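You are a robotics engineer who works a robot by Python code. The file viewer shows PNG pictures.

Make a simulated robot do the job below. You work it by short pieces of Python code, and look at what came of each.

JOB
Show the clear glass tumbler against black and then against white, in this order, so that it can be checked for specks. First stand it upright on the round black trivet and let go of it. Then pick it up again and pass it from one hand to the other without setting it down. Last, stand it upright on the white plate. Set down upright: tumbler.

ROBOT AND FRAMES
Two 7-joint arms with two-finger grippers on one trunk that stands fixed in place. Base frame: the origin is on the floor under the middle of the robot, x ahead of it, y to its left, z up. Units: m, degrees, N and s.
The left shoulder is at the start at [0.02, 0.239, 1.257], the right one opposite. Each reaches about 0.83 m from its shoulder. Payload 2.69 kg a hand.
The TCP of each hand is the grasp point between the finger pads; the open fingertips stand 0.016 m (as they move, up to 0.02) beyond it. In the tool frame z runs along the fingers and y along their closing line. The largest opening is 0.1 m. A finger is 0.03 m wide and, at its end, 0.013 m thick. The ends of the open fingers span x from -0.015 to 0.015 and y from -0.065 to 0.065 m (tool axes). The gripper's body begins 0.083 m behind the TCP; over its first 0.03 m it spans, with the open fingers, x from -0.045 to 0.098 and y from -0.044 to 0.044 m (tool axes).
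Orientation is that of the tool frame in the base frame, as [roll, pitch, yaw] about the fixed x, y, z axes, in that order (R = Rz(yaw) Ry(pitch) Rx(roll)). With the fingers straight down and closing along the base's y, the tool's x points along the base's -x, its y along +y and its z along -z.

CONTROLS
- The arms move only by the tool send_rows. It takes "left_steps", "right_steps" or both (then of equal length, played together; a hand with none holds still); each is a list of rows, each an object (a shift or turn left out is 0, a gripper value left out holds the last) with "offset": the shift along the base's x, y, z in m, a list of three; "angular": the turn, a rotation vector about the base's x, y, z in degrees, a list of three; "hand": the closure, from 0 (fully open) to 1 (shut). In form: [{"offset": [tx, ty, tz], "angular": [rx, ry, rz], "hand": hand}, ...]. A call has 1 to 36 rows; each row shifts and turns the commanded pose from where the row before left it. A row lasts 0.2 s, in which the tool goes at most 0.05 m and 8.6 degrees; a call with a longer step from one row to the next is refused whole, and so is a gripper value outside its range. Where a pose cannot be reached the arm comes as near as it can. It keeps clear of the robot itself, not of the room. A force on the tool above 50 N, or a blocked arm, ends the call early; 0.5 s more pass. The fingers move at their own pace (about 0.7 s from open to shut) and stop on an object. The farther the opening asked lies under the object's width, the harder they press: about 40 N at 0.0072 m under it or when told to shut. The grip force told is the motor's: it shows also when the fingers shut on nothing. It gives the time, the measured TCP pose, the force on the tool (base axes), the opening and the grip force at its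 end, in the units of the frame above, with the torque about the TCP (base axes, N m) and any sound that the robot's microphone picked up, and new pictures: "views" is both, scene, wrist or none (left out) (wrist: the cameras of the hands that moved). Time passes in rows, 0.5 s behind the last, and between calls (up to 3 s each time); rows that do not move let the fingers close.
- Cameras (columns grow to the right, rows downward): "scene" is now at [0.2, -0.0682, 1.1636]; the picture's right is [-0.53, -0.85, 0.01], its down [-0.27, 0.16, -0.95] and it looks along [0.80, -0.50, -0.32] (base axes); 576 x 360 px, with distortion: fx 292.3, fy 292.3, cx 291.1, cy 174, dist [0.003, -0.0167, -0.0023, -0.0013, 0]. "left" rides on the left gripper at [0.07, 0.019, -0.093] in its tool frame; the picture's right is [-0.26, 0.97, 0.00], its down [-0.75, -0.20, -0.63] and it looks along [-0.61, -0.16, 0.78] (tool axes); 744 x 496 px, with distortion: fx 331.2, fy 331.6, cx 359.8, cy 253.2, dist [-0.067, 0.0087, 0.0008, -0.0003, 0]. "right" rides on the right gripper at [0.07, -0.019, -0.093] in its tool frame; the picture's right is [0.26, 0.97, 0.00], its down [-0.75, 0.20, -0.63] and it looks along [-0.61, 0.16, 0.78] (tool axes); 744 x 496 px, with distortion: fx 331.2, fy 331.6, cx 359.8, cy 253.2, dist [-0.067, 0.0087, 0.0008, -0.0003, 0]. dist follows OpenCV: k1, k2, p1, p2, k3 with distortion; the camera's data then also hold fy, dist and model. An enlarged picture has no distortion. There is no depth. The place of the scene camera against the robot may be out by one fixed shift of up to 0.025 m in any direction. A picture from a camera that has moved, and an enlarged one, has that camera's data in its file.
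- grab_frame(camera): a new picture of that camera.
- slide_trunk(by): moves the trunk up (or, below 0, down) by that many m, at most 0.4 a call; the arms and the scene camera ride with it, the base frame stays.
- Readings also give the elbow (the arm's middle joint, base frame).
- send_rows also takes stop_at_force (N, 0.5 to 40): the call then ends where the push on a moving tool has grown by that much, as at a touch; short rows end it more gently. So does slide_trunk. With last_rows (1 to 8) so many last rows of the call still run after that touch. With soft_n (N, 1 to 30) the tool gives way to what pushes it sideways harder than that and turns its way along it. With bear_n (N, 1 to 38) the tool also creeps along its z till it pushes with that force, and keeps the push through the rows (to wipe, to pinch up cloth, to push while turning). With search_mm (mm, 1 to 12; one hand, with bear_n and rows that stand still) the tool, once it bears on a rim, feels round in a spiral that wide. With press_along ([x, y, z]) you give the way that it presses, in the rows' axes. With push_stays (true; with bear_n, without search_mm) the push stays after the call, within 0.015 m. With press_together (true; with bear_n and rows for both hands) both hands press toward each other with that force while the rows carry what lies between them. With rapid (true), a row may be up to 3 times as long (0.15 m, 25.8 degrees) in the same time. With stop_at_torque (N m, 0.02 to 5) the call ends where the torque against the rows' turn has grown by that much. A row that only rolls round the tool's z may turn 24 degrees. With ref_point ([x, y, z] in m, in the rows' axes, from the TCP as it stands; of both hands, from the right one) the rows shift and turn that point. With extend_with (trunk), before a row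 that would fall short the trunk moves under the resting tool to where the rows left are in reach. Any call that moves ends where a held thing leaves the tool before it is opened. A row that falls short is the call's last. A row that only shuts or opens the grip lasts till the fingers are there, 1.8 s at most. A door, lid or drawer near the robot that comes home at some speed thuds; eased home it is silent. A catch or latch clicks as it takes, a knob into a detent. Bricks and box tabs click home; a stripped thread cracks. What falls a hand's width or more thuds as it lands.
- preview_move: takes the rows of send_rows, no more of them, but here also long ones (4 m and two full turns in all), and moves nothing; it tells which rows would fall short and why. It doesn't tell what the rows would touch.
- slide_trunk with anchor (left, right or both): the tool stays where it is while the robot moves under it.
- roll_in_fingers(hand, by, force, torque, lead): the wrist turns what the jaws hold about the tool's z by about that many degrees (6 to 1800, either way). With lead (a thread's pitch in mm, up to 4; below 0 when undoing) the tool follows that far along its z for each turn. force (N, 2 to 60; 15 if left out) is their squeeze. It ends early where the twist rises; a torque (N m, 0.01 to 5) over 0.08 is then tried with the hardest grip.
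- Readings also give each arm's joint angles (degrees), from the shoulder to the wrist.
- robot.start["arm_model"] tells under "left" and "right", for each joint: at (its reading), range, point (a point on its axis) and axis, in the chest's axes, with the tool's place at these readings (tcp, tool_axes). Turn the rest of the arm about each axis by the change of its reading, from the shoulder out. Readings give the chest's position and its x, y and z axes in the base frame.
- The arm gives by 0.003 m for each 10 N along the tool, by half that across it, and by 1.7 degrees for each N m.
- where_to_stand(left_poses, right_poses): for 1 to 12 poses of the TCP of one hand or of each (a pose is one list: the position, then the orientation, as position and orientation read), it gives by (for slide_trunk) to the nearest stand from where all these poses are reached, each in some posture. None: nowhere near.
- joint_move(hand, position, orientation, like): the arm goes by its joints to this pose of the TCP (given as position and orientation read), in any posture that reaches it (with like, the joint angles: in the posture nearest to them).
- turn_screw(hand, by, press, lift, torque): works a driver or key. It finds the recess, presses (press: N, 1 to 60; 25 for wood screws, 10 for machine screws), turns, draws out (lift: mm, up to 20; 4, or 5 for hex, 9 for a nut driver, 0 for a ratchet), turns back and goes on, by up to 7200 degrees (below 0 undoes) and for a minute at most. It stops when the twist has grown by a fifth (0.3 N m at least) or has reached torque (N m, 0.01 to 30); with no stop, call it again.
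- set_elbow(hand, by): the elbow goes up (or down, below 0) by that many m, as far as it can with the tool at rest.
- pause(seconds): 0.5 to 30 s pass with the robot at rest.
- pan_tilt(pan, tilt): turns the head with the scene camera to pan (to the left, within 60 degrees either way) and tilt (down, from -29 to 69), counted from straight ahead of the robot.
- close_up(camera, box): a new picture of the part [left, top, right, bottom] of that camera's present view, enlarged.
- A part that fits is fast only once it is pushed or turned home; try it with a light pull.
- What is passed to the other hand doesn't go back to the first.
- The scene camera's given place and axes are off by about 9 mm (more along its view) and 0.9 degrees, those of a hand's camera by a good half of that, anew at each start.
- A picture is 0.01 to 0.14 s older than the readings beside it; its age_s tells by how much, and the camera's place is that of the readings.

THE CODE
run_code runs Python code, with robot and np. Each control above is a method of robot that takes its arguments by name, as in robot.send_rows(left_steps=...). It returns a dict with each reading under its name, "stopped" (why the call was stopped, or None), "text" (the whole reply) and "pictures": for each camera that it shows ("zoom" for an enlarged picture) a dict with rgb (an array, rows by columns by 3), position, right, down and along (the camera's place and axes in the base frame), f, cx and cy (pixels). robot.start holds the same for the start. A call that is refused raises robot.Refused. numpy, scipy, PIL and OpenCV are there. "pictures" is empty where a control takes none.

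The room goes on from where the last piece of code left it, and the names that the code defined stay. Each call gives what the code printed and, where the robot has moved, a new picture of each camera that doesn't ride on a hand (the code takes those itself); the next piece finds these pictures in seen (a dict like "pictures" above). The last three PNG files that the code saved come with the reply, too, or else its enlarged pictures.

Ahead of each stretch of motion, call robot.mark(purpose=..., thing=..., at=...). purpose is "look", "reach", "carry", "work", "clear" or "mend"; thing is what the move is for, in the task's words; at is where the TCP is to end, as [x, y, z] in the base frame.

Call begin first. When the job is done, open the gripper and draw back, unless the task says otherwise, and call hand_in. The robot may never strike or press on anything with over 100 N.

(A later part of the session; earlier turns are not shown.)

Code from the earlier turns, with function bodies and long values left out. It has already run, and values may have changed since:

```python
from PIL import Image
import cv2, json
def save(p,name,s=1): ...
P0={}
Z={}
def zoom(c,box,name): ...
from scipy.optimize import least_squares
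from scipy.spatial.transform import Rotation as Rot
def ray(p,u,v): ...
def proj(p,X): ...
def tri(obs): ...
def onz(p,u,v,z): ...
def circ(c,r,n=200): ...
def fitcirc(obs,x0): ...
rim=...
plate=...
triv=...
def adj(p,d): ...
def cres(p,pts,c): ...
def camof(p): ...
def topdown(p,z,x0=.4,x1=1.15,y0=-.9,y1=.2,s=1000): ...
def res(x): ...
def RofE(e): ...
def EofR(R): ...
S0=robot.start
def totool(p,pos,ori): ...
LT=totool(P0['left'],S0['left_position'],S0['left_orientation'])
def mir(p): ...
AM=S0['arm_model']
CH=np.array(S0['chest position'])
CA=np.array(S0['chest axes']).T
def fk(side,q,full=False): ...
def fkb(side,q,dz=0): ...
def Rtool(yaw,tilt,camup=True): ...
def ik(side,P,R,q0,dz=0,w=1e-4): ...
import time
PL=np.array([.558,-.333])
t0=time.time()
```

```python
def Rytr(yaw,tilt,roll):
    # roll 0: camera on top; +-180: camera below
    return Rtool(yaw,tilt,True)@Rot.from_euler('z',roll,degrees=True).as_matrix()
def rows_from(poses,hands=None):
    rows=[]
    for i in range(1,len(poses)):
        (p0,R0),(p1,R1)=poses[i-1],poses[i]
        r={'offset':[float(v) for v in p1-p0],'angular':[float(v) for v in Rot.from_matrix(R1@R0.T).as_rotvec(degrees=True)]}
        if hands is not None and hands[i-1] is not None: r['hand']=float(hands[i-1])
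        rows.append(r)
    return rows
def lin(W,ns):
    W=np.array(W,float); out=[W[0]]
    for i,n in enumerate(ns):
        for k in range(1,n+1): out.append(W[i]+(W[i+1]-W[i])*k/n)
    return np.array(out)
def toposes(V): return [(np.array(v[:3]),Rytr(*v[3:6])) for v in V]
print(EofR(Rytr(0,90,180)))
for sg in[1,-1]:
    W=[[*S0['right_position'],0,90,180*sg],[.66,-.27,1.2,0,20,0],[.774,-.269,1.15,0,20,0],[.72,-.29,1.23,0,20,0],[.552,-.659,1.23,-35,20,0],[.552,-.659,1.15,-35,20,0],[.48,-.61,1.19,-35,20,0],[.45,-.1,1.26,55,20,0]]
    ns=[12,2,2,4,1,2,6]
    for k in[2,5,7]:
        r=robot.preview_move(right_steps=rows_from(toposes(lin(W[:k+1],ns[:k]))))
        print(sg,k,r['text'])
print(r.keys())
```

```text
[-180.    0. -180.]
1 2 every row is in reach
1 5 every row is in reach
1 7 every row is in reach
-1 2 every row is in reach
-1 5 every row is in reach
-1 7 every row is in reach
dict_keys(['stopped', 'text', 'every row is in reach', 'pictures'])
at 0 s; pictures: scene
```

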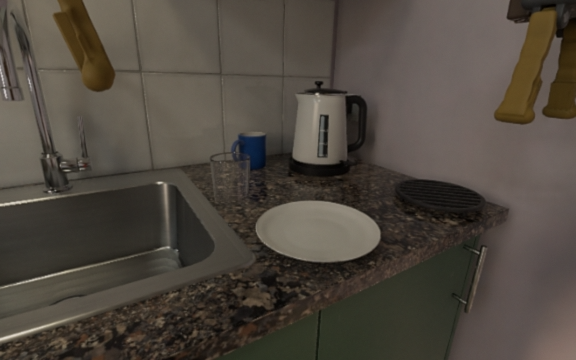

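```python
RB=Rot.from_euler('y',0.0168).as_matrix()
def fkb(side,q,dz=0):
    P,T,pts=fk(side,q,True); c=CH+[0,0,dz]
    return RB@(CA@P+c),RB@CA@T,(pts@CA.T+c)@RB.T
for sd in['left','right']: print(fkb(sd,S0[sd+'_joint angles'])[0],S0[sd+'_position'])
def sim(side,V,q,dz=0,idx=None):
    q=np.array(q,float)
    for i,(p,R) in enumerate(toposes(V)):
        q,e=ik(side,p,R,q,dz,w=1e-2)
        if idx is None or i in idx: print(i,np.round(V[i],2),np.round(q),round(e,3),np.round(fkb(side,q,dz)[2][3],2))
    return q
np.set_printoptions(linewidth=200)
for sg in[1,-1]:
    W=[[*S0['right_position'],0,90,180*sg],[.66,-.27,1.2,0,20,0],[.774,-.269,1.15,0,20,0],[.72,-.29,1.23,0,20,0],[.552,-.659,1.23,-35,20,0],[.552,-.659,1.15,-35,20,0],[.48,-.61,1.19,-35,20,0],[.45,-.1,1.26,55,20,0]]
    print('right',sg); sim('right',lin(W,ns),S0['right_joint angles'],idx=[4,8]+list(np.cumsum(ns)))
for sg in[1,-1]:
    W=[[*S0['left_position'],0,90,180*sg],[.41,0,1.33,-65,20,0],[.45,-.1,1.3,-65,20,0],[.55,-.319,1.22,-55,20,0],[.55,-.319,1.175,-55,20,0]]; nl=[12,2,4,1]
    print('left',sg); sim('left',lin(W,nl),S0['left_joint angles'],idx=[4,8]+list(np.cumsum(nl)))
    print(robot.preview_move(left_steps=rows_from(toposes(lin(W,nl))))['text'])
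```

```text
[ 0.4313 -0.0073  1.1622] [0.431, -0.0069, 1.1622]
[ 0.3433 -0.4402  1.1376] [0.3435, -0.4402, 1.1379]
right 1
4 [  0.45  -0.38   1.16   0.    66.67 120.  ] [169.  27. -11. 119. -37. -24. -51.] 0.0 [ 0.13 -0.39  1.53]
8 [ 0.55 -0.33  1.18  0.   43.33 60.  ] [156.   5. -12. 116. -54.  13. -75.] 0.0 [ 0.2  -0.28  1.53]
12 [ 0.66 -0.27  1.2   0.   20.    0.  ] [ 135.  -23.  -28.  104.  -24.   41. -129.] 0.0 [ 0.28 -0.13  1.45]
14 [ 0.77 -0.27  1.15  0.   20.    0.  ] [ 116.  -14.  -28.   70.  -25.   26. -128.] 0.0 [ 0.34 -0.18  1.37]
16 [ 0.72 -0.29  1.23  0.   20.    0.  ] [ 133.  -14.  -26.   87.  -35.   30. -125.] 0.0 [ 0.29 -0.18  1.45]
20 [  0.55  -0.66   1.23 -35.    20.     0.  ] [ 135.   11.  -49.   93.  -32.   33. -128.] 0.0 [ 0.28 -0.32  1.46]
21 [  0.55  -0.66   1.15 -35.    20.     0.  ] [ 123.   12.  -48.   93.  -21.   41. -133.] 0.0 [ 0.31 -0.33  1.41]
23 [  0.48  -0.61   1.19 -35.    20.     0.  ] [ 135.    4.  -52.  115.  -23.   49. -135.] 0.0 [ 0.29 -0.28  1.46]
29 [ 0.45 -0.1   1.26 55.   20.    0.  ] [ 162.  -23.  -18.  132.  -69.   81. -137.] 0.0 [ 0.17 -0.12  1.53]
right -1
4 [   0.45   -0.38    1.16    0.     66.67 -120.  ] [164.  12. -20. 119.  13. -21.  25.] 0.0 [ 0.16 -0.31  1.55]
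8 [  0.55  -0.33   1.18   0.    43.33 -60.  ] [158.  22.  -1. 116.  42.   9.  57.] 0.0 [ 0.19 -0.36  1.52]
12 [ 0.66 -0.27  1.2   0.   20.    0.  ] [129.  42.  39. 104.  24.  41. 108.] 0.0 [ 0.25 -0.44  1.39]
14 [ 0.77 -0.27  1.15  0.   20.    0.  ] [111.  27.  42.  70.  24.  25. 110.] 0.0 [ 0.33 -0.37  1.34]
16 [ 0.72 -0.29  1.23  0.   20.    0.  ] [129.  34.  36.  87.  33.  28. 104.] 0.0 [ 0.27 -0.41  1.41]
20 [  0.55  -0.66   1.23 -35.    20.     0.  ] [165.  68.   2.  93.  35.  37.  88.] 0.0 [ 0.1  -0.54  1.36]
21 [  0.55  -0.66   1.15 -35.    20.     0.  ] [151.  74.   9.  93.  19.  38. 100.] 0.0 [ 0.11 -0.55  1.32]
23 [  0.48  -0.61   1.19 -35.    20.     0.  ] [154. 104.  37. 115.  25.  61.  61.] 0.0 [ 0.04 -0.56  1.19]
29 [ 0.45 -0.1   1.26 55.   20.    0.  ] [143.  57.  46. 132.  65.   8.  48.] 0.0 [ 0.18 -0.5   1.39]
left 1
4 [  0.42  -0.     1.22 -21.67  66.67 120.  ] [169. -11.  32. 110.  -5. -31.  76.] 0.0 [0.13 0.16 1.56]
8 [  0.42  -0.     1.27 -43.33  43.33  60.  ] [170.  11.  37. 125. -38.  -8. 141.] 0.0 [0.13 0.28 1.57]
12 [  0.41   0.     1.33 -65.    20.     0.  ] [152.  39.  50. 128. -24.  -1. 154.] 0.0 [0.18 0.42 1.48]
14 [  0.45  -0.1    1.3  -65.    20.     0.  ] [142.  19.  54. 115. -22.   8. 156.] 0.0 [0.25 0.32 1.49]
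18 [  0.55  -0.32   1.22 -55.    20.     0.  ] [119. -23.  55.  61.  42.  10. 101.] 0.003 [0.3  0.09 1.38]
19 [  0.55  -0.32   1.18 -55.    20.     0.  ] [111. -22.  58.  61.  32.  14. 101.] 0.0 [0.32 0.1  1.34]
left hand would fall short: row 18 (row 18: the arm would meet the robot's body; short by 0.038 m and 1.0 degrees; another posture of the arm reaches the last pose; with extend_with the robot looks for a place from which the rows are in reach)
left -1
4 [   0.42   -0.      1.22  -21.67   66.67 -120.  ] [154.   7.  50. 110. -51. -43.  -7.] 0.0 [0.21 0.26 1.53]
8 [  0.42  -0.     1.27 -43.33  43.33 -60.  ] [154.  26.  55. 125. -83. -28. -63.] 0.0 [0.19 0.36 1.52]
12 [  0.41   0.     1.33 -65.    20.     0.  ] [ 156.   37.   46.  128. -106.    3. -123.] 0.0 [0.18 0.41 1.49]
14 [  0.45  -0.1    1.3  -65.    20.     0.  ] [ 155.    7.   38.  115.  -63.   22. -150.] 0.0 [0.2  0.26 1.54]
18 [  0.55  -0.32   1.22 -55.    20.     0.  ] [ 121.  -23.   49.   59.  -41.    2. -172.] 0.092 [0.3  0.09 1.38]
19 [  0.55  -0.32   1.18 -55.    20.     0.  ] [ 115.  -23.   49.   59.  -45.    4. -172.] 0.117 [0.31 0.09 1.36]
every row is in reach
at 0 s; pictures: scene
```

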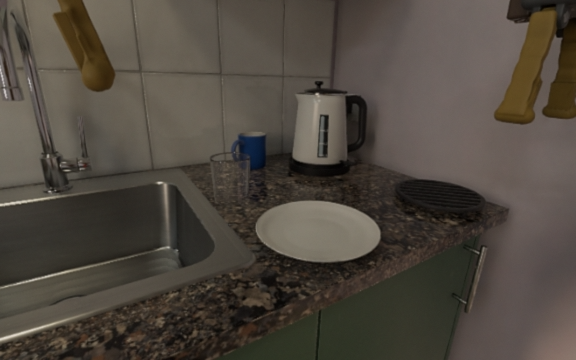

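```python
u=np.array([np.cos(np.radians(-60)),np.sin(np.radians(-60))])
for dz in[.1,.15,.2,.25]:
  for sg in[1,-1]:
    for tilt in[12,18]:
      for back in[.008,.018]:
        p=PL-back*u; p2=PL-(back+.03)*u
        W=[[*S0['left_position'],0,90,180*sg],[.43,0,1.12+dz,-65,tilt,0],[.47,-.1,1.1+dz,-65,tilt,0],[*p2,1.02+dz,-57,tilt,0],[*p,.99+dz,-57,tilt,0],[*p,.972+dz,-57,tilt,0]]; nl=[12,2,4,1,1]
        print(dz,sg,tilt,back,robot.preview_move(left_steps=rows_from(toposes(lin(W,nl))))['text'][:170])
```

```text
0.1 1 12 0.008 every row is in reach
0.1 1 12 0.018 every row is in reach
0.1 1 18 0.008 every row is in reach
0.1 1 18 0.018 every row is in reach
0.1 -1 12 0.008 left hand would fall short: row 20 (row 20: the arm would meet the robot's body; short by 0.009 m and 0.0 degrees; another posture of the arm reaches the last pose; with 
0.1 -1 12 0.018 every row is in reach
0.1 -1 18 0.008 every row is in reach
0.1 -1 18 0.018 every row is in reach
0.15 1 12 0.008 every row is in reach
0.15 1 12 0.018 every row is in reach
0.15 1 18 0.008 every row is in reach
0.15 1 18 0.018 every row is in reach
0.15 -1 12 0.008 every row is in reach
0.15 -1 12 0.018 every row is in reach
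0.15 -1 18 0.008 every row is in reach
0.15 -1 18 0.018 every row is in reach
0.2 1 12 0.008 every row is in reach
0.2 1 12 0.018 every row is in reach
0.2 1 18 0.008 left hand would fall short: row 19 (row 19: the arm would meet the robot's body; short by 0.011 m and 0.0 degrees; another posture of the arm reaches the last pose; with 
0.2 1 18 0.018 every row is in reach
0.2 -1 12 0.008 every row is in reach
0.2 -1 12 0.018 every row is in reach
0.2 -1 18 0.008 every row is in reach
0.2 -1 18 0.018 every row is in reach
0.25 1 12 0.008 left hand would fall short: row 19 (row 19: the arm would meet the robot's body; short by 0.016 m and 0.0 degrees; another posture of the arm reaches the last pose; with 
0.25 1 12 0.018 every row is in reach
0.25 1 18 0.008 left hand would fall short: row 18 (row 18: the arm would meet the robot's body; short by 0.015 m and 1.0 degrees; another posture of the arm reaches the last pose; with 
0.25 1 18 0.018 left hand would fall short: row 18 (row 18: the arm would meet the robot's body; short by 0.004 m and 0.0 degrees; another posture of the arm reaches the last pose; with 
0.25 -1 12 0.008 every row is in reach
0.25 -1 12 0.018 every row is in reach
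0.25 -1 18 0.008 every row is in reach
0.25 -1 18 0.018 every row is in reach
at 0 s; pictures: scene
```

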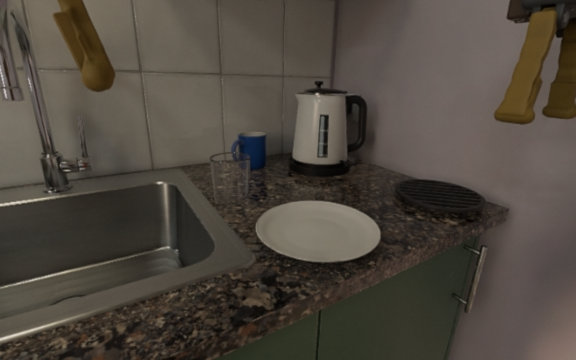

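```python
from scipy.interpolate import PchipInterpolator
def dense(W,n=600):
    W=np.array(W,float)
    d=np.maximum(np.linalg.norm(np.diff(W[:,:3],axis=0),axis=1)/.04,np.linalg.norm(np.diff(W[:,3:6],axis=0),axis=1)/8)
    t=np.r_[0,np.cumsum(d)]
    return PchipInterpolator(t,W)(np.linspace(0,t[-1],n))
def path(W,vl=.035,va=8.2,N=None,ramp=3):
    V=dense(W); Ps=toposes(V)
    c=[max(np.linalg.norm(Ps[i+1][0]-Ps[i][0])/vl,np.degrees(Rot.from_matrix(Ps[i+1][1]@Ps[i][1].T).magnitude())/va) for i in range(len(V)-1)]
    c=np.r_[0,np.cumsum(c)]
    def prof(n): k=np.arange(n); return np.minimum(1,np.minimum(k+1,n-k)/ramp)
    if N is None:
        N=1
        while prof(N).sum()<c[-1]: N+=1
    s=np.r_[0,np.cumsum(prof(N))]; s=s/s[-1]*c[-1]
    return np.array([np.interp(s,c,V[:,j]) for j in range(V.shape[1])]).T
def show(r,sides=('right',)):
    print('stopped:',r['stopped'],'clock',r['clock'])
    for s_ in sides: print(s_,*[f"{k}={r.get(s_+'_'+k)}" for k in['position','orientation','wrist_force','wrist_torque','opening','grip_force','joint angles','elbow']])
    ex={k:v for k,v in r.items() if not k.startswith(('left_','right_')) and k not in('text','pictures','stopped','clock','chest axes','head pan, tilt')}
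    print(ex)
pre=np.array([.685,-.269,.982])
robot.mark(purpose='reach',thing='clear glass tumbler',at=[.774,-.269,.958])
r=robot.slide_trunk(by=-0.14); show(r,('left','right'))
W=[[*r['right_position'],0,90,-180],[.50,-.335,1.03,0,45,-75],[.64,-.272,.997,0,17,-5],[*pre,0,15,0]]
V=path(W); Ps=toposes(V); Ps[0]=(np.array(r['right_position']),RofE(r['right_orientation']))
rows=rows_from(Ps); print(len(rows))
pv=robot.preview_move(right_steps=rows); print(pv['text'])
if pv['text'].startswith('every'):
    r=robot.send_rows(right_steps=rows,views='both'); show(r); save(r['pictures']['right'],'r1.png',1.5); P1=r['pictures']
```

```text
stopped: None clock 2.2
left position=[0.4297, -0.0065, 1.0226] orientation=[179.7, -0.1, 180.0] wrist_force=[-0.5, 0.0, -0.1] wrist_torque=[0.04, -0.01, -0.01] opening=0.0997 grip_force=0.1 joint angles=[146.7, -8.1, 37.3, 91.6, -17.2, -57.4, 45.1] elbow=[0.2162, 0.1767, 1.3678]
right position=[0.3421, -0.4388, 0.9958] orientation=[179.7, 0.0, 179.8] wrist_force=[0.0, -0.8, 0.1] wrist_torque=[0.0, -0.01, 0.0] opening=0.1 grip_force=0.0 joint angles=[168.7, 21.9, -25.1, 117.1, -19.8, -43.8, -15.4] elbow=[0.1041, -0.3716, 1.3995]
{'trunk travel left (down, up)': [-0.344, 0.346], 'chest position': [0.0199, 0.0005, 1.1178]}
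27
every row is in reach
stopped: None clock 8.8
right position=[0.6852, -0.2704, 0.9847] orientation=[179.5, -74.7, 0.2] wrist_force=[0.5, -0.3, -0.6] wrist_torque=[0.0, 0.0, 0.03] opening=0.1 grip_force=0.1 joint angles=[107.8, 43.3, 51.4, 96.9, 4.1, 45.4, 114.1] elbow=[0.2664, -0.4446, 1.1765]
{"right joints allow a turn about the tool's z of": [130.0, -200.0], 'trunk travel left (down, up)': [-0.344, 0.346], 'chest position': [0.0201, 0.0004, 1.118]}
at 9 s; pictures: scene, r1.png
```

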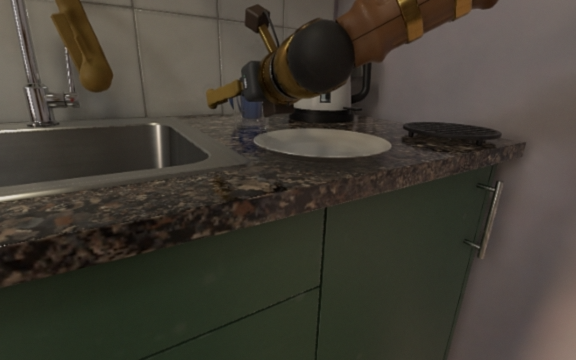

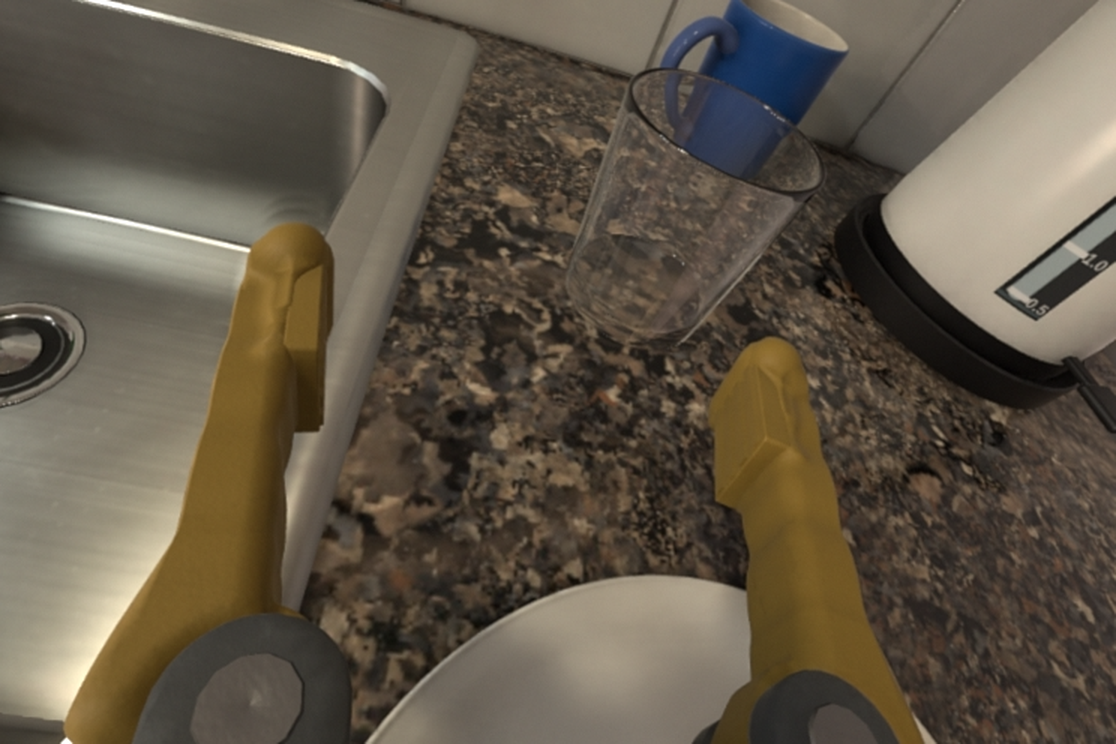

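```python
R1=r
zoom('right',[350,30,580,245],'rg1')
zoom('scene',[195,0,405,165],'s1')
rr=robot.grab_frame(camera='left'); P1['left']=rr['pictures']['left']; save(P1['left'],'l1.png',1.5)
print(rr['text'])
```

```text
rg1 (500, 744, 3) {'position': array([ 0.6136, -0.2524,  1.0752]), 'right': array([ 0.0648, -0.9654,  0.2528]), 'down': array([-0.8036, -0.2007, -0.5604]), 'along': array([ 0.5917, -0.1668, -0.7888]), 'f': 722.3, 'cx': 127.2, 'cy': 518.1, 'age_s': 0.048}
s1 (358, 576, 3) {'position': array([ 0.1977, -0.0682,  1.0233]), 'right': array([-0.5267, -0.85  ,  0.009 ]), 'down': array([-0.2748,  0.1602, -0.948 ]), 'along': array([ 0.8044, -0.5018, -0.318 ]), 'f': 635.4, 'cx': 268.1, 'cy': 377.7, 'age_s': 0.023}
taken
at 9 s; pictures: rg1.png, s1.png, l1.png
```

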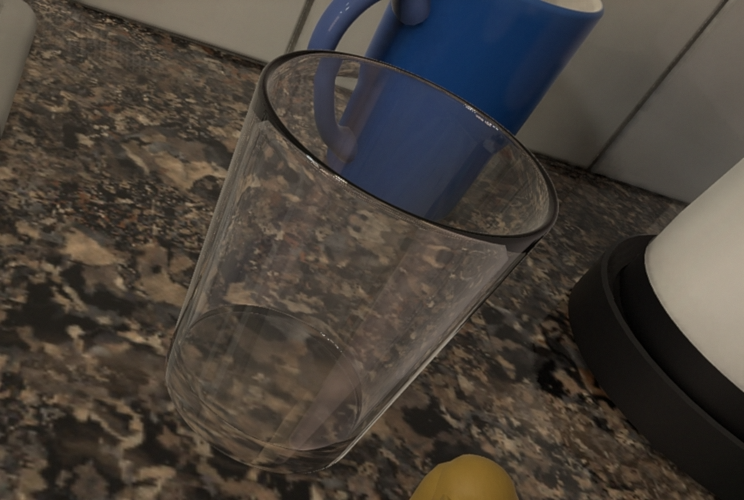

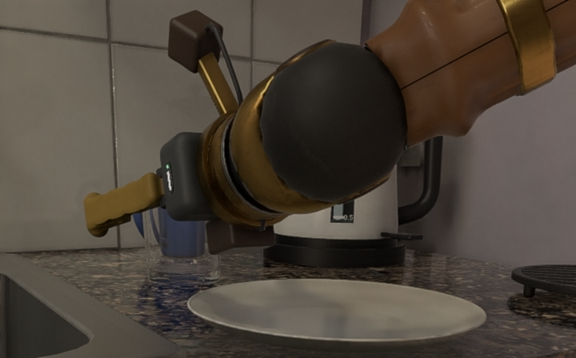

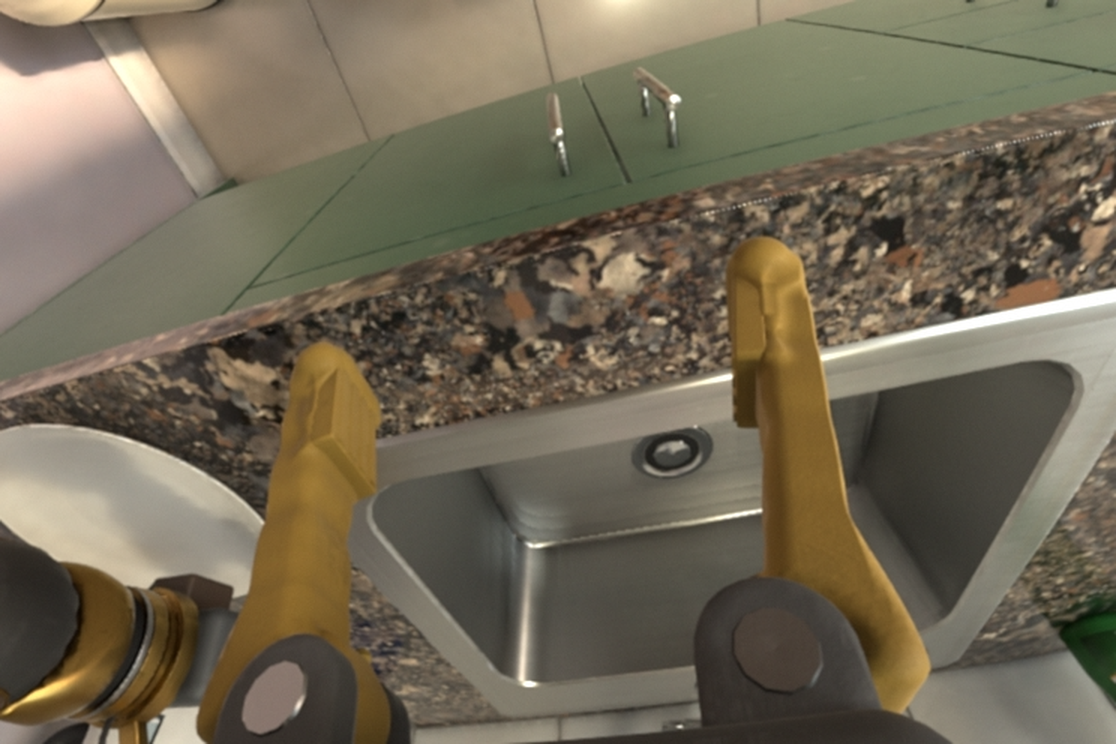

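```python
def adj(p,d):
    q=dict(p); C=np.c_[p['right'],p['down'],p['along']]
    q['position']=np.array(p['position'])+C@d[:3]
    C2=C@Rot.from_rotvec(d[3:]).as_matrix()
    q['right'],q['down'],q['along']=C2.T
    return q
for k,p in Z.items(): p['cam']={'s':0,'l':1,'r':2}[k[0]]
for PP in(P0,P1):
    for i,c in enumerate(['scene','left','right']): PP[c]['cam']=i
rim2=rim+[(Z['rg1'],[(259,85),(312,48),(400,68),(470,103),(530,152),(559,210),(520,243),(430,226),(350,186),(285,134)])]
plate2=plate+[(Z['s1'],[(187,303),(486,317),(330,279),(370,342),(250,328),(430,289)]),(P1['right'],[(650/1.5,575/1.5),(745/1.5,589/1.5),(500/1.5,621/1.5),(368/1.5,742/1.5)]),(P1['left'],[(35/1.5,424/1.5),(150/1.5,446/1.5),(260/1.5,517/1.5)])]
# counter texture matches
def tdg(p,z): 
    return cv2.cvtColor(topdown(p,z),cv2.COLOR_RGB2GRAY).astype(np.float32)
def td2w(c,r_,z=0.9): return np.array([1.15-r_/1000,.2-c/1000,z])
def match(pa,pb,cs,h=22,sr=22):
    A,B=tdg(pa,.9),tdg(pb,.9); A=cv2.GaussianBlur(A,(0,0),1.2);B=cv2.GaussianBlur(B,(0,0),1.2); out=[]
    for c,r_ in cs:
        m=cv2.matchTemplate(B[r_-h-sr:r_+h+sr,c-h-sr:c+h+sr],A[r_-h:r_+h,c-h:c+h],cv2.TM_CCOEFF_NORMED)
        _,mx,_,l=cv2.minMaxLoc(m)
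        if mx>.72:
            out.append((pa,proj(pa,td2w(c,r_))[0],pb,proj(pb,td2w(c+l[0]-sr,r_+l[1]-sr))[0])); print((c,r_),round(mx,2),l[0]-sr,l[1]-sr,end=' | ')
    print(); return out
M=match(P0['left'],P1['left'],[(c,655) for c in range(60,430,60)])
M+=match(P0['left'],P0['right'],[(c,655) for c in range(60,300,60)]+[(700,650),(720,580),(700,480),(690,410)])
M+=match(P0['scene'],P0['left'],[(c,655) for c in range(280,430,60)]+[(700,650),(720,580),(700,480)])
M+=match(P0['right'],P1['right'],[(460,430),(520,430),(580,420),(560,330),(640,430),(660,380),(510,220),(560,270)])
def res(x):
    D=x[:18].reshape(3,6); out=[]
    for k,ob in enumerate([rim2,plate2,triv]):
        c=x[18+4*k:22+4*k]
        for p,pts in ob: out+=list(cres(adj(p,D[p['cam']]),pts,c)/(0.002 if k<2 else 0.005))
    for pa,a,pb,b in M:
        X=onz(adj(pa,D[pa['cam']]),*a,x[30]); Y=onz(adj(pb,D[pb['cam']]),*b,x[30]); out+=list((X-Y)[:2]/0.001)
    out+=list(D[0,:3]/0.012)+list(D[0,3:]/0.01)+list(D[1:,:3].ravel()/0.003)+list(D[1:,3:].ravel()/0.006)
    return np.array(out)
s=least_squares(res,np.r_[np.zeros(18),.779,-.269,.992,.04,.558,-.333,.922,.1,.556,-.662,.915,.092,.9],x_scale=0.01,loss='soft_l1')
D=s.x[:18].reshape(3,6); print(D); print(s.x[18:30].reshape(3,4),s.x[30]); print(np.round(s.fun,1)); XB=s.x.copy()
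print(np.sqrt(np.diag(np.linalg.inv(s.jac.T@s.jac)))[18:])
def overlay(p,curves,name):
    im=np.ascontiguousarray(p['rgb'].copy()); q=adj(p,D[p['cam']])
    for c in curves:
        for a in proj(q,c): cv2.circle(im,(int(round(a[0])),int(round(a[1]))),1,(0,255,0),-1)
    Image.fromarray(im).save(name)
g=s.x[18:22]
overlay(Z['rg1'],[circ(g,g[3],40),circ([g[0],g[1],s.x[30]],.035,40)],'o1.png')
ST=totool(adj(Z['s1'],D[0]),R1['right_position'],R1['right_orientation'])
for n,uv,y in[('box bottom front',(210,253),-.015),('box bottom front',(210,253),.015),('box bottom back',(272,246),-.015),('box bottom back',(272,246),.015),('cam top',(195,10),-.019),('cam front',(168,55),-.035),('near tip',(84,212),-.058)]:
    o,d=ray(ST,*uv); print(n,o+d*(y-o[1])/d[1])
```

```text
(60, 655) 0.99 -1 -2 | (180, 655) 0.99 0 -2 | (240, 655) 0.99 1 -2 | (300, 655) 0.97 1 -2 | (420, 655) 0.98 2 -2 | 
(60, 655) 0.97 -10 -2 | (120, 655) 0.94 -10 -2 | (180, 655) 0.98 -10 -2 | (240, 655) 0.97 -10 -1 | (700, 650) 0.95 2 0 | (720, 580) 0.95 4 -1 | (700, 480) 0.77 5 -5 | (690, 410) 0.86 6 -7 | 
(280, 655) 0.93 4 -3 | (340, 655) 0.93 0 -5 | (400, 655) 0.97 -3 -6 | (700, 650) 0.97 -13 -13 | (720, 580) 0.95 -15 -10 | 
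(460, 430) 0.91 2 2 | (520, 430) 0.9 6 2 | (660, 380) 0.84 12 0 | (510, 220) 0.82 1 -16 | (560, 270) 0.82 5 -9 | 
[[-0.0011 -0.0021  0.0173  0.0117 -0.0159 -0.0105]
 [-0.0066  0.0027 -0.0144 -0.0015  0.0072 -0.0034]
 [-0.0074  0.0072  0.0062  0.0025  0.0292 -0.0093]]
[[ 0.7528 -0.2874  1.0184  0.0446]
 [ 0.5541 -0.3303  0.9377  0.0977]
 [ 0.5563 -0.648   0.9316  0.0886]] 0.9182293581260579
[-12.6   3.    6.7  -6.5  -5.   -3.6 -23.9  -7.6   0.3   1.5 -19.3  15.2  14.5 -10.4  -2.8   6.4   1.5  -0.9  55.7  38.7  21.9  11.2  -0.5 -18.7 -16.3   0.1  14.8  31.3  -0.4  -0.5  -1.3  -1.2  -1.3
   0.9  -0.3  -1.3  -0.4   2.1   0.6   0.8  -0.5   2.1   0.    0.1   1.8   0.   -0.2  -1.5   0.6  -1.1  -1.    0.5   1.5   1.2  -2.5   0.1  -3.6   0.9   0.1   1.7   4.   -1.5  -0.5  -0.9  -0.7  -0.4
   0.9  -1.   -0.7  -1.4  -0.5  -1.2  -0.7  -1.4  -0.2   0.1  -0.    0.7   0.7   0.6   0.1  -0.7  -0.1  -0.9  -1.   -0.3   0.7   0.6  -0.3  -1.3  -0.5   0.5  -0.4   0.4  -0.3   0.8  -0.3   0.2  -0.2
  -0.1   1.2  -0.3   0.7   0.1   0.1   0.2   0.6   0.   -2.4   0.6   0.1   0.1   2.   -0.3   4.2  -0.4   1.    0.6   0.4   0.    0.8   0.1   0.5   0.7   1.8  -0.7  -0.2   0.6  -0.4  -2.1  -0.1  -3.4
  -0.5   1.1   0.4  -0.8  -0.1  -0.2   1.4   1.2  -1.6  -1.   -2.2   0.9  -4.8  -2.5   2.4   2.1  -0.3   1.2  -0.6   0.4   4.9  -1.5]
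[0.0057 0.0017 0.0068 0.0009 0.0052 0.0006 0.0068 0.0004 0.0058 0.0032 0.0072 0.001  0.0068]
box bottom front [-0.0403 -0.015  -0.0933]
box bottom front [-0.0318  0.015  -0.03  ]
box bottom back [-0.0489 -0.015  -0.1708]
box bottom back [-0.0418  0.015  -0.1208]
cam top [ 0.0947 -0.019  -0.1235]
cam front [ 0.0722 -0.035  -0.1133]
near tip [ 0.013  -0.058   0.0305]
at 9 s; pictures: o1.png
```

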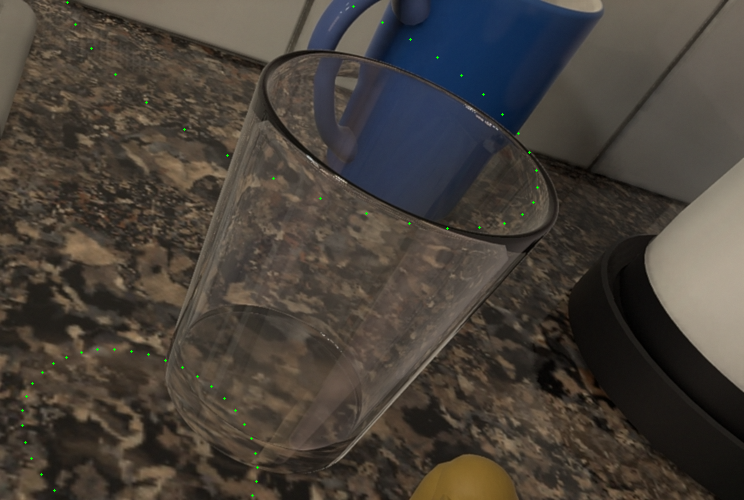

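```python
def zoom(c,box,name,pr=False):
    r=robot.close_up(camera=c,box=box); p=r['pictures']['zoom']; Z[name]=p; p['cam']=['scene','left','right'].index(c)
    save(p,name+'.png'); return p
def grab(c):
    p=robot.grab_frame(camera=c)['pictures'][c]; p['cam']=['scene','left','right'].index(c); return p
rimN=rim2[3:]
def res(x):
    D=x[:18].reshape(3,6); out=[]
    for k,ob in enumerate([rim,plate2,triv,rimN]):
        c=x[18+4*k:22+4*k] if k<3 else np.r_[x[31:33],x[20:22]]
        for p,pts in ob: out+=list(cres(adj(p,D[p['cam']]),pts,c)/(0.002 if k!=2 else 0.005))
    for pa,a,pb,b in M:
        X=onz(adj(pa,D[pa['cam']]),*a,x[30]); Y=onz(adj(pb,D[pb['cam']]),*b,x[30]); out+=list((X-Y)[:2]/0.001)
    out+=list(D[0,:3]/0.012)+list(D[0,3:]/0.01)+list(D[1:,:3].ravel()/0.003)+list(D[1:,3:].ravel()/0.006)
    return np.array(out)
s=least_squares(res,np.r_[np.zeros(18),.779,-.269,.992,.04,.558,-.333,.922,.1,.556,-.662,.915,.092,.9,.82,-.34],x_scale=0.01)
D=s.x[:18].reshape(3,6); print(D); print(s.x[18:30].reshape(3,4),s.x[30:]); print(np.round(s.fun,1)); XB=s.x.copy()
print(np.sqrt(np.diag(np.linalg.inv(s.jac.T@s.jac)))[18:])
g=np.r_[s.x[31:33],s.x[20:22]]
zoom('right',[350,30,580,245],'rg2')
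overlay(Z['rg2'],[circ(g,g[3],40),circ([g[0],g[1],s.x[30]],.035,40)],'o1.png')
zoom('scene',[205,75,305,140],'s2')
overlay(Z['s2'],[circ(g,g[3],40),circ([g[0],g[1],s.x[30]],.035,40),circ(XB[22:25],XB[25],80)],'o2.png')
zoom('scene',[385,95,525,170],'s3')
overlay(Z['s3'],[circ(XB[26:29],XB[29],60)],'o3.png')
```

```text
[[-0.0076  0.0001  0.02    0.0058 -0.0056 -0.0164]
 [-0.0007  0.0015 -0.0069 -0.0036 -0.0024 -0.0014]
 [-0.004  -0.      0.0054 -0.0081  0.0131 -0.0042]]
[[ 0.7736 -0.2664  1.0018  0.0396]
 [ 0.559  -0.3325  0.9309  0.0993]
 [ 0.5582 -0.6566  0.9247  0.0915]] [ 0.9108  0.7966 -0.328 ]
[-0.  -0.3  0.5 -0.1  0.4 -0.6 -0.3  0.7 -0.5 -0.4  0.7  0.   0.5 -0.2 -0.1 -0.6 -0.6 -0.6  0.1 -0.1  0.2 -1.3  0.4  0.2  0.3 -1.   0.4  0.2 -0.1  0.4 -0.9 -0.3 -0.5 -0.7 -0.4  1.1 -0.3 -0.6  1.1
 -0.5 -0.3 -0.2  0.8  0.4  0.2 -0.1 -1.2  2.  -0.7  0.3 -1.   0.6  0.3 -0.2 -0.8 -0.8  0.9  0.2 -0.5 -0.9 -0.6 -1.  -0.6 -0.7  0.1  0.2 -0.3  0.8  0.3  0.2 -0.1 -1.  -0.3 -0.5 -0.8 -0.2  0.8  0.8
 -0.2 -1.2  0.4  0.1 -0.2 -0.6 -0.2  1.  -0.9 -0.   0.4 -0.3 -0.4 -0.4 -0.5 -0.5 -0.6  0.1 -0.6 -0.3 -0.7  0.   0.2 -0.4 -0.1 -0.1 -0.3 -0.1  0.4 -0.3 -0.4 -0.1  0.9 -0.1  0.1  0.2  0.1  0.5  0.5
  0.7 -0.  -0.   0.5 -0.   0.7  0.3  1.2 -0.  -0.5 -0.5 -0.7 -0.5 -0.2 -0.  -0.3 -0.8  0.6 -1.  -0.6  0.   1.7  0.6 -0.6 -1.6 -0.2  0.5 -2.3 -1.3 -0.   1.8 -0.6 -0.4 -0.2 -1.4  2.2 -0.7]
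[0.0018 0.0007 0.0017 0.0003 0.0013 0.0004 0.0018 0.0003 0.0023 0.0025 0.0026 0.0007 0.0018 0.0023 0.0009]
at 9 s; pictures: o2.png, s3.png, o3.png
```

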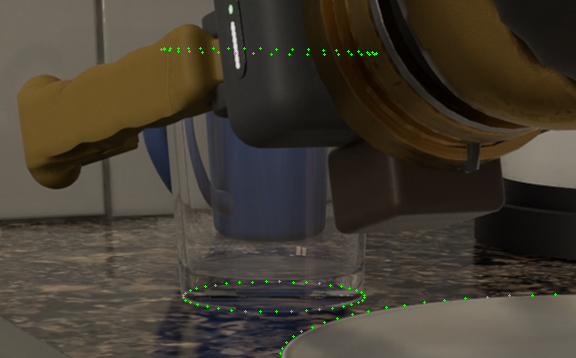

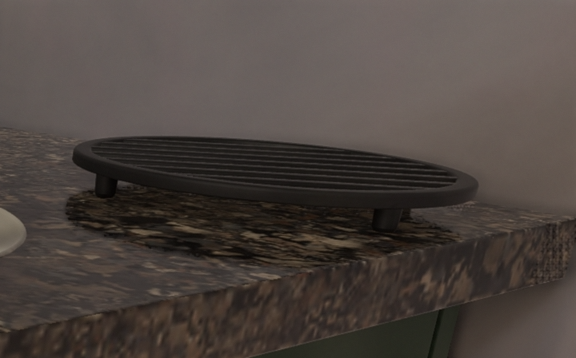

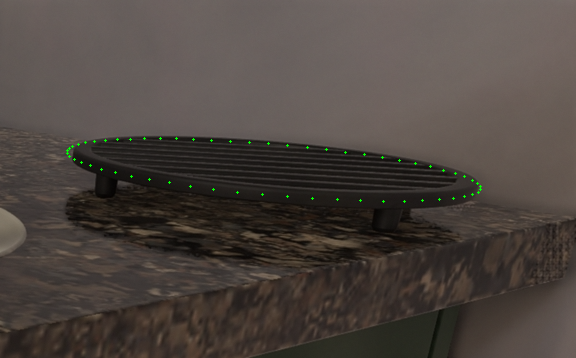

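```python
zoom('right',[130,140,260,300],'rf1')
zoom('right',[440,215,570,345],'rf2')
overlay(Z['rg2'],[circ(g,g[3],40),circ([g[0],g[1],s.x[30]],.035,40)],'o1.png')
```

```text
at 9 s; pictures: rf1.png, rf2.png, o1.png
```

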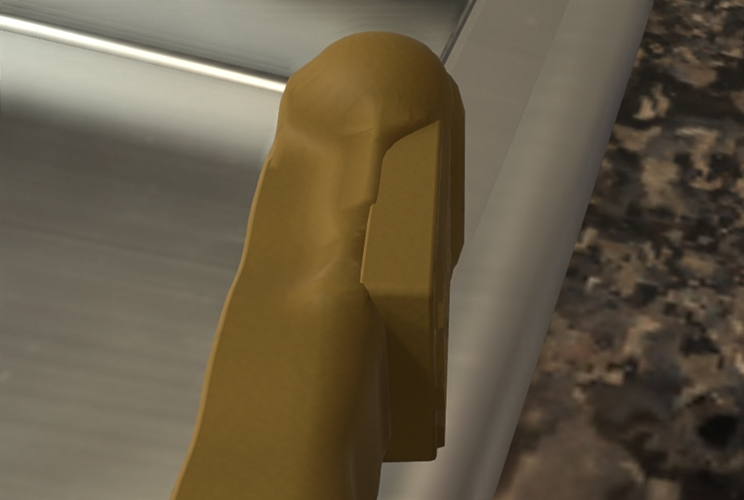

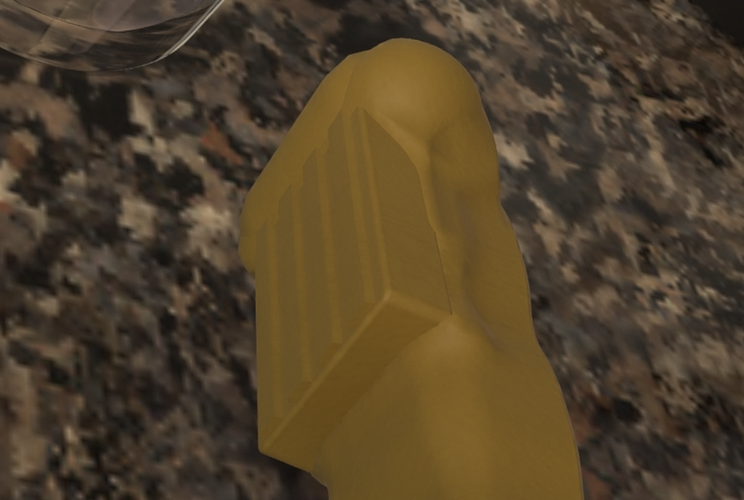

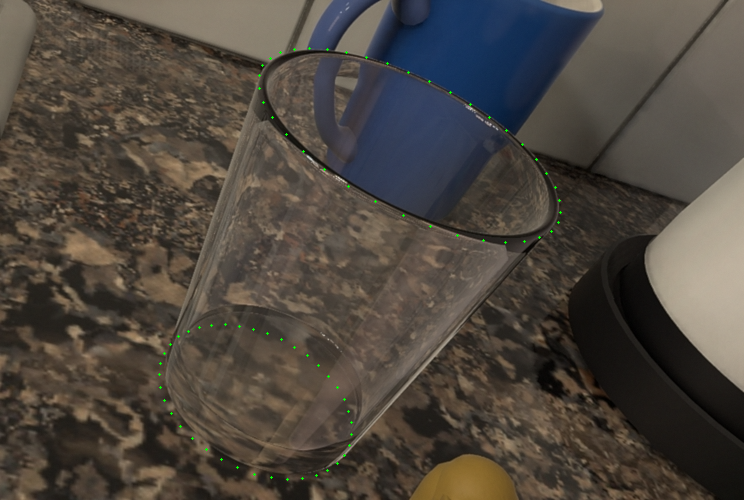

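```python
def T_(st,sd): return (np.array(st[sd+'_position']),RofE(st[sd+'_orientation']))
TL0,TR0,TR1=T_(S0,'left'),T_(S0,'right'),T_(R1,'right')
FO=[(Z['lf2'],TL0,'A',1,(302,281)),(Z['lf1'],TL0,'A',-1,(366,284)),(Z['lf2'],TL0,'B',1,(302,446)),(Z['lf1'],TL0,'B',-1,(475,434)),(Z['lf2'],TL0,'C',1,(299,119)),(Z['lf1'],TL0,'C',-1,(381,117)),
(Z['rf1'],TR1,'A',-1,(433,295)),(Z['rf2'],TR1,'A',1,(386,293)),(Z['rf1'],TR1,'B',-1,(436,459)),(Z['rf2'],TR1,'B',1,(260,451)),(Z['rf1'],TR1,'C',-1,(440,121)),(Z['rf2'],TR1,'C',1,(361,107)),
(P0['left'],TL0,'H',1,(778/1.5,648/1.5)),(P0['left'],TL0,'H',-1,(273/1.5,697/1.5)),(P0['right'],TR0,'H',-1,(249/1.5,702/1.5)),
(Z['sr'],TR0,'B',-1,(441,222)),(Z['sr'],TR0,'A',-1,(513,223)),(Z['sl'],TL0,'M',-1,(160,53)),(Z['sl'],TL0,'T',-1,(323,272)),(Z['sr'],TR0,'T',1,(343,306)),(Z['sr'],TR0,'T',-1,(466,298)),(Z['s2'],TR1,'T',-1,(48,131))]
def fpt(x,n,sg):
    xa,ya,za,yc,zc,xh,yh,zh=x
    return np.array({'A':[xa,ya,za],'B':[-xa,ya,za],'M':[0,ya,za],'C':[xa,yc,zc],'H':[xh,yh,zh],'T':[0,.0575,.0085]}[n])*[1,sg,1]
def fres(x):
    D=x[:18].reshape(3,6); out=[]
    for p,(t,R),n,sg,uv in FO:
        X=t+R@fpt(x[33:41],n,sg); q=adj(p,D[p['cam']]); dist=(X-q['position'])@q['along']
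        out+=list((proj(q,X)[0]-uv)/p['f']*dist/(0.0003 if p['cam'] else 0.0012))
    return np.array(out)
s=least_squares(lambda x:np.r_[res(x),fres(x)],np.r_[XB[:33],.01,.04,-.02,.048,.005,.012,.03,-.07],x_scale=0.01)
D=s.x[:18].reshape(3,6); print(D); print(s.x[18:30].reshape(3,4),s.x[30:]); print(np.round(s.fun,1)); XB=s.x.copy()
print(np.sqrt(np.diag(np.linalg.inv(s.jac.T@s.jac)))[18:])
g=np.r_[s.x[31:33],s.x[20:22]]
overlay(Z['rg2'],[circ(g,g[3],40),circ([g[0],g[1],s.x[30]],.034,40)],'o1.png')
ST=totool(adj(Z['s2'],D[0]),R1['right_position'],R1['right_orientation']); LT1=totool(adj(P1['left'],D[1]),R1['right_position'],R1['right_orientation'])
print(tri([(ST,336,229),(LT1,233/1.5,587/1.5)]),tri([(ST,372,234),(LT1,193/1.5,574/1.5)]),tri([(ST,503,209),(LT1,155/1.5,580/1.5)]))
```

```text
[[-0.0128  0.0017  0.0197  0.0081  0.0044 -0.0165]
 [ 0.0028  0.0008 -0.0057 -0.0065 -0.0082  0.0018]
 [-0.0028 -0.001   0.0042 -0.0093  0.0097 -0.0005]]
[[ 0.7745 -0.2674  1.0018  0.0401]
 [ 0.5592 -0.3328  0.9302  0.0995]
 [ 0.5561 -0.657   0.9252  0.0919]] [ 0.9102  0.7996 -0.3299  0.0103  0.0424 -0.0219  0.0503  0.0044  0.0102  0.0332 -0.0738]
[ 0.3 -0.2  0.9 -0.5  1.  -0.9 -0.2  0.6 -0.3 -0.1  0.5  0.3  0.6  0.4  0.2 -0.7 -0.2 -0.6 -0.3  0.4 -0.1 -1.4  0.3 -0.4  0.1 -0.7  0.2  0.3 -0.6  0.4 -1.4 -0.3 -0.8 -0.9 -0.4  1.3 -0.5 -0.8  1.3
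 -0.7 -0.6 -0.7  0.2 -0.6  1.2 -0.6 -1.1  1.7 -1.2  0.3 -1.8  1.5  1.  -0.5 -1.4 -1.4  1.   0.  -0.5 -1.  -0.6 -1.1 -0.7 -0.8  0.1  0.2 -0.3  0.8  0.4  0.3 -0.1 -0.9 -0.2 -0.5 -0.9 -0.3  0.7  0.7
 -0.3 -1.4  0.1 -0.5 -0.3 -0.4  0.1  0.8 -1.4 -0.1  0.7  0.   0.1 -0.7 -0.1 -0.9 -0.2 -0.4 -0.3 -0.8 -0.5 -0.3  0.1 -0.9 -0.1 -0.2 -0.4  0.1  0.4  0.1 -0.4  0.1  0.9 -0.3  0.1 -0.3  0.2 -0.2  0.6
  0.5  0.1 -0.1  0.5  0.   0.8  0.2  1.3 -0.3 -0.3 -1.  -0.5 -0.5 -0.1 -0.2 -0.7 -1.6  0.4 -1.6 -1.1  0.1  1.6  0.8  0.4 -1.6  0.9  0.3 -1.9 -0.9 -0.3  1.4 -1.1 -1.4  0.3 -1.6  1.6 -0.1 -1.2  1.2
 -0.7  0.4  0.2  1.   0.1 -1.1  0.2  0.1 -0.2 -0.4 -0.2 -2.2  0.2  0.4 -0.6 -0.3 -0.2  0.2  0.2 -0.6 -0.5  0.9  2.3 -1.1 -0.  -1.3  2.1  2.4  0.6 -0.3 -1.8 -0.2 -0.7  0.4 -1.3  0.7 -0.7 -0.  -0.4
 -0.6  0.5 -1. ]
[0.0012 0.0006 0.0007 0.0003 0.0005 0.0003 0.0006 0.0002 0.0016 0.0024 0.0019 0.0007 0.0007 0.0015 0.0006 0.0002 0.0003 0.0005 0.0004 0.0007 0.0008 0.0004 0.0006]
(array([-0.0445, -0.015 , -0.0821]), [0.0003, 0.0003]) (array([-0.0471, -0.0186, -0.1145]), [0.0044, 0.0044]) (array([-0.0452,  0.0171, -0.1122]), [0.0007, 0.0007])
at 9 s; pictures: o1.png
```

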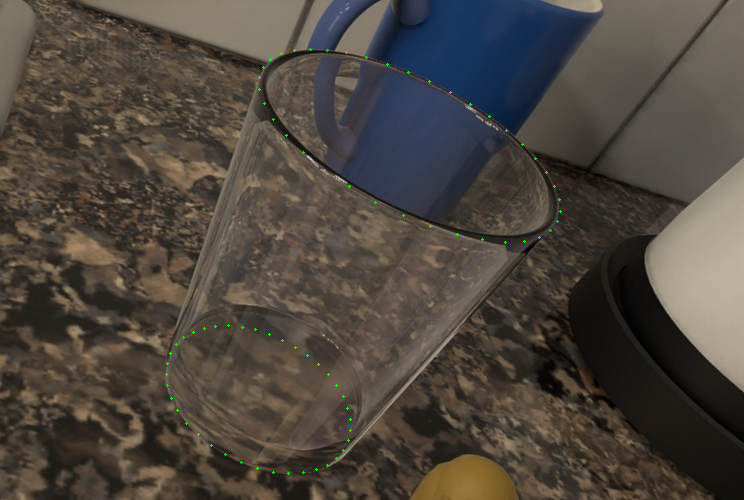

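```python
def hv(yaw): return np.array([np.cos(np.radians(yaw)),np.sin(np.radians(yaw))])
CMD={'right':np.array([.6852,-.2704,.9847,0,15,0.])}
def plan(side,W,hands=None,frommeas=None,**kw):
    V=path([CMD[side]]+[np.array(w,float) for w in W],**kw); Ps=toposes(V)
    if frommeas is not None: Ps[0]=T_(frommeas,side)
    return rows_from(Ps,hands),V
def go(side,W,send={},hand=None,views='both',**kw):
    rows,V=plan(side,W,**kw)
    if hand is not None: rows[0]['hand']=hand
    pv=robot.preview_move(**{side+'_steps':rows})
    if not pv['text'].startswith('every'): print('NOT SENT',pv['text']); return None
    r=robot.send_rows(**{side+'_steps':rows},views=views,**send); CMD[side]=V[-1].copy(); print(len(rows),'rows; aim',V[-1]); show(r,(side,))
    for i,c in enumerate(['scene','left','right']):
        if c in r['pictures']: r['pictures'][c]['cam']=i
    return r
def glass(c,zb): return [circ([c[0],c[1],zb+.0916],.040,40),circ([c[0],c[1],zb],.034,40)]
GL=g[:2].copy(); PL=XB[22:24].copy(); TR=XB[26:28].copy()
robot.mark(purpose='reach',thing='clear glass tumbler',at=[*(GL-.002*hv(-7)),.968])
r=go('right',[[*(GL-.085*hv(-7)+[0,.007]),.977,-6,15,0],[*(GL-.06*hv(-7)),.973,-7,15,0]],vl=.03)
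overlay(r['pictures']['right'],glass(GL,.910),'o1.png')
```

```text
5 rows; aim [ 0.7401 -0.3226  0.973  -7.     15.      0.    ]
stopped: None clock 10.3
right position=[0.7396, -0.3215, 0.973] orientation=[-179.6, -74.8, -7.3] wrist_force=[-0.1, -0.3, -0.3] wrist_torque=[-0.02, -0.01, 0.01] opening=0.1 grip_force=0.1 joint angles=[103.4, 38.7, 51.9, 79.5, 7.2, 39.4, 114.9] elbow=[0.2815, -0.421, 1.1612]
{"right joints allow a turn about the tool's z of": [130.0, -220.0], 'trunk travel left (down, up)': [-0.344, 0.346], 'chest position': [0.0203, 0.0004, 1.118]}
at 10 s; pictures: scene, o1.png
```

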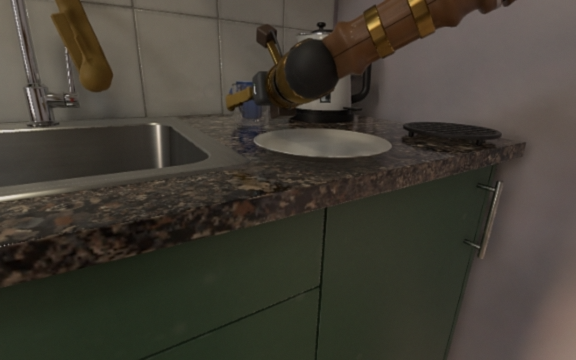

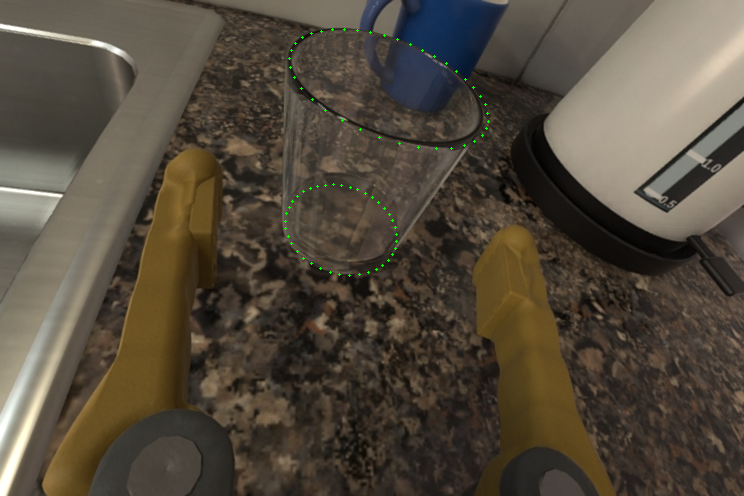

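```python
rows,V=plan('right',[[*(GL-.001*hv(-7)),.968,-7,15,0]],vl=.022)
rows+=[{'hand':0.265}]
r=robot.send_rows(right_steps=rows,views='both'); CMD['right']=V[-1].copy(); show(r); RG=r
r['pictures']['right']['cam']=2
overlay(r['pictures']['right'],glass(GL,.910),'o1.png')
```

```text
stopped: None clock 13.6
right position=[0.7967, -0.329, 0.967] orientation=[179.6, -74.8, -6.8] wrist_force=[0.1, -0.1, 1.1] wrist_torque=[-0.02, 0.09, -0.02] opening=0.0791 grip_force=24.0 joint angles=[97.7, 29.2, 52.6, 57.2, 10.8, 27.5, 113.9] elbow=[0.313, -0.3762, 1.1396]
{"right joints allow a turn about the tool's z of": [140.0, -360.0], 'trunk travel left (down, up)': [-0.344, 0.346], 'chest position': [0.0201, 0.0005, 1.118]}
at 14 s; pictures: scene, o1.png
```

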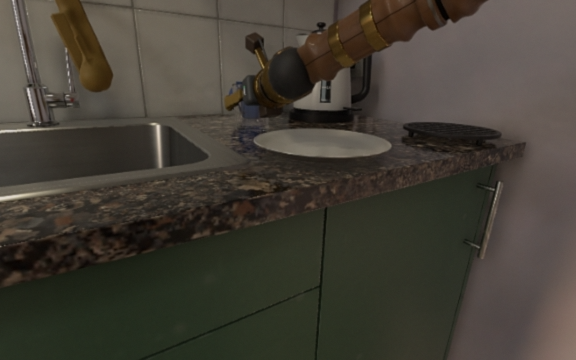

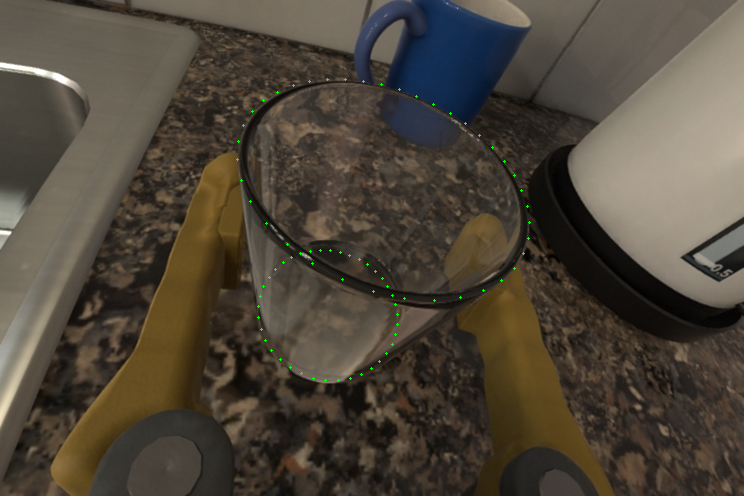

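```python
def held(curves,r0,r1,side):
    t0,R0=T_(r0,side);t1,R1_=T_(r1,side)
    return [((c-t0)@R0)@R1_.T+t1 for c in curves]
robot.mark(purpose='carry',thing='clear glass tumbler',at=[*(TR-.003*hv(-35)),.987])
r=go('right',[[.793,-.329,.995,-7,15,0],[.765,-.345,1.025,-9,15,0]],vl=.025)
overlay(r['pictures']['right'],held(glass(GL,.910),RG,r,'right'),'o1.png')
```

```text
5 rows; aim [ 0.765 -0.345  1.025 -9.    15.     0.   ]
stopped: None clock 15.6
right position=[0.7635, -0.3426, 1.0242] orientation=[179.5, -74.9, -8.3] wrist_force=[0.5, -0.6, -2.3] wrist_torque=[0.01, -0.01, 0.01] opening=0.0791 grip_force=23.1 joint angles=[110.0, 35.4, 46.9, 72.5, 17.4, 33.5, 110.6] elbow=[0.2819, -0.4074, 1.1929]
{"right joints allow a turn about the tool's z of": [130.0, -240.0], 'trunk travel left (down, up)': [-0.344, 0.346], 'chest position': [0.0198, -0.0008, 1.1166]}
at 16 s; pictures: scene, o1.png
```

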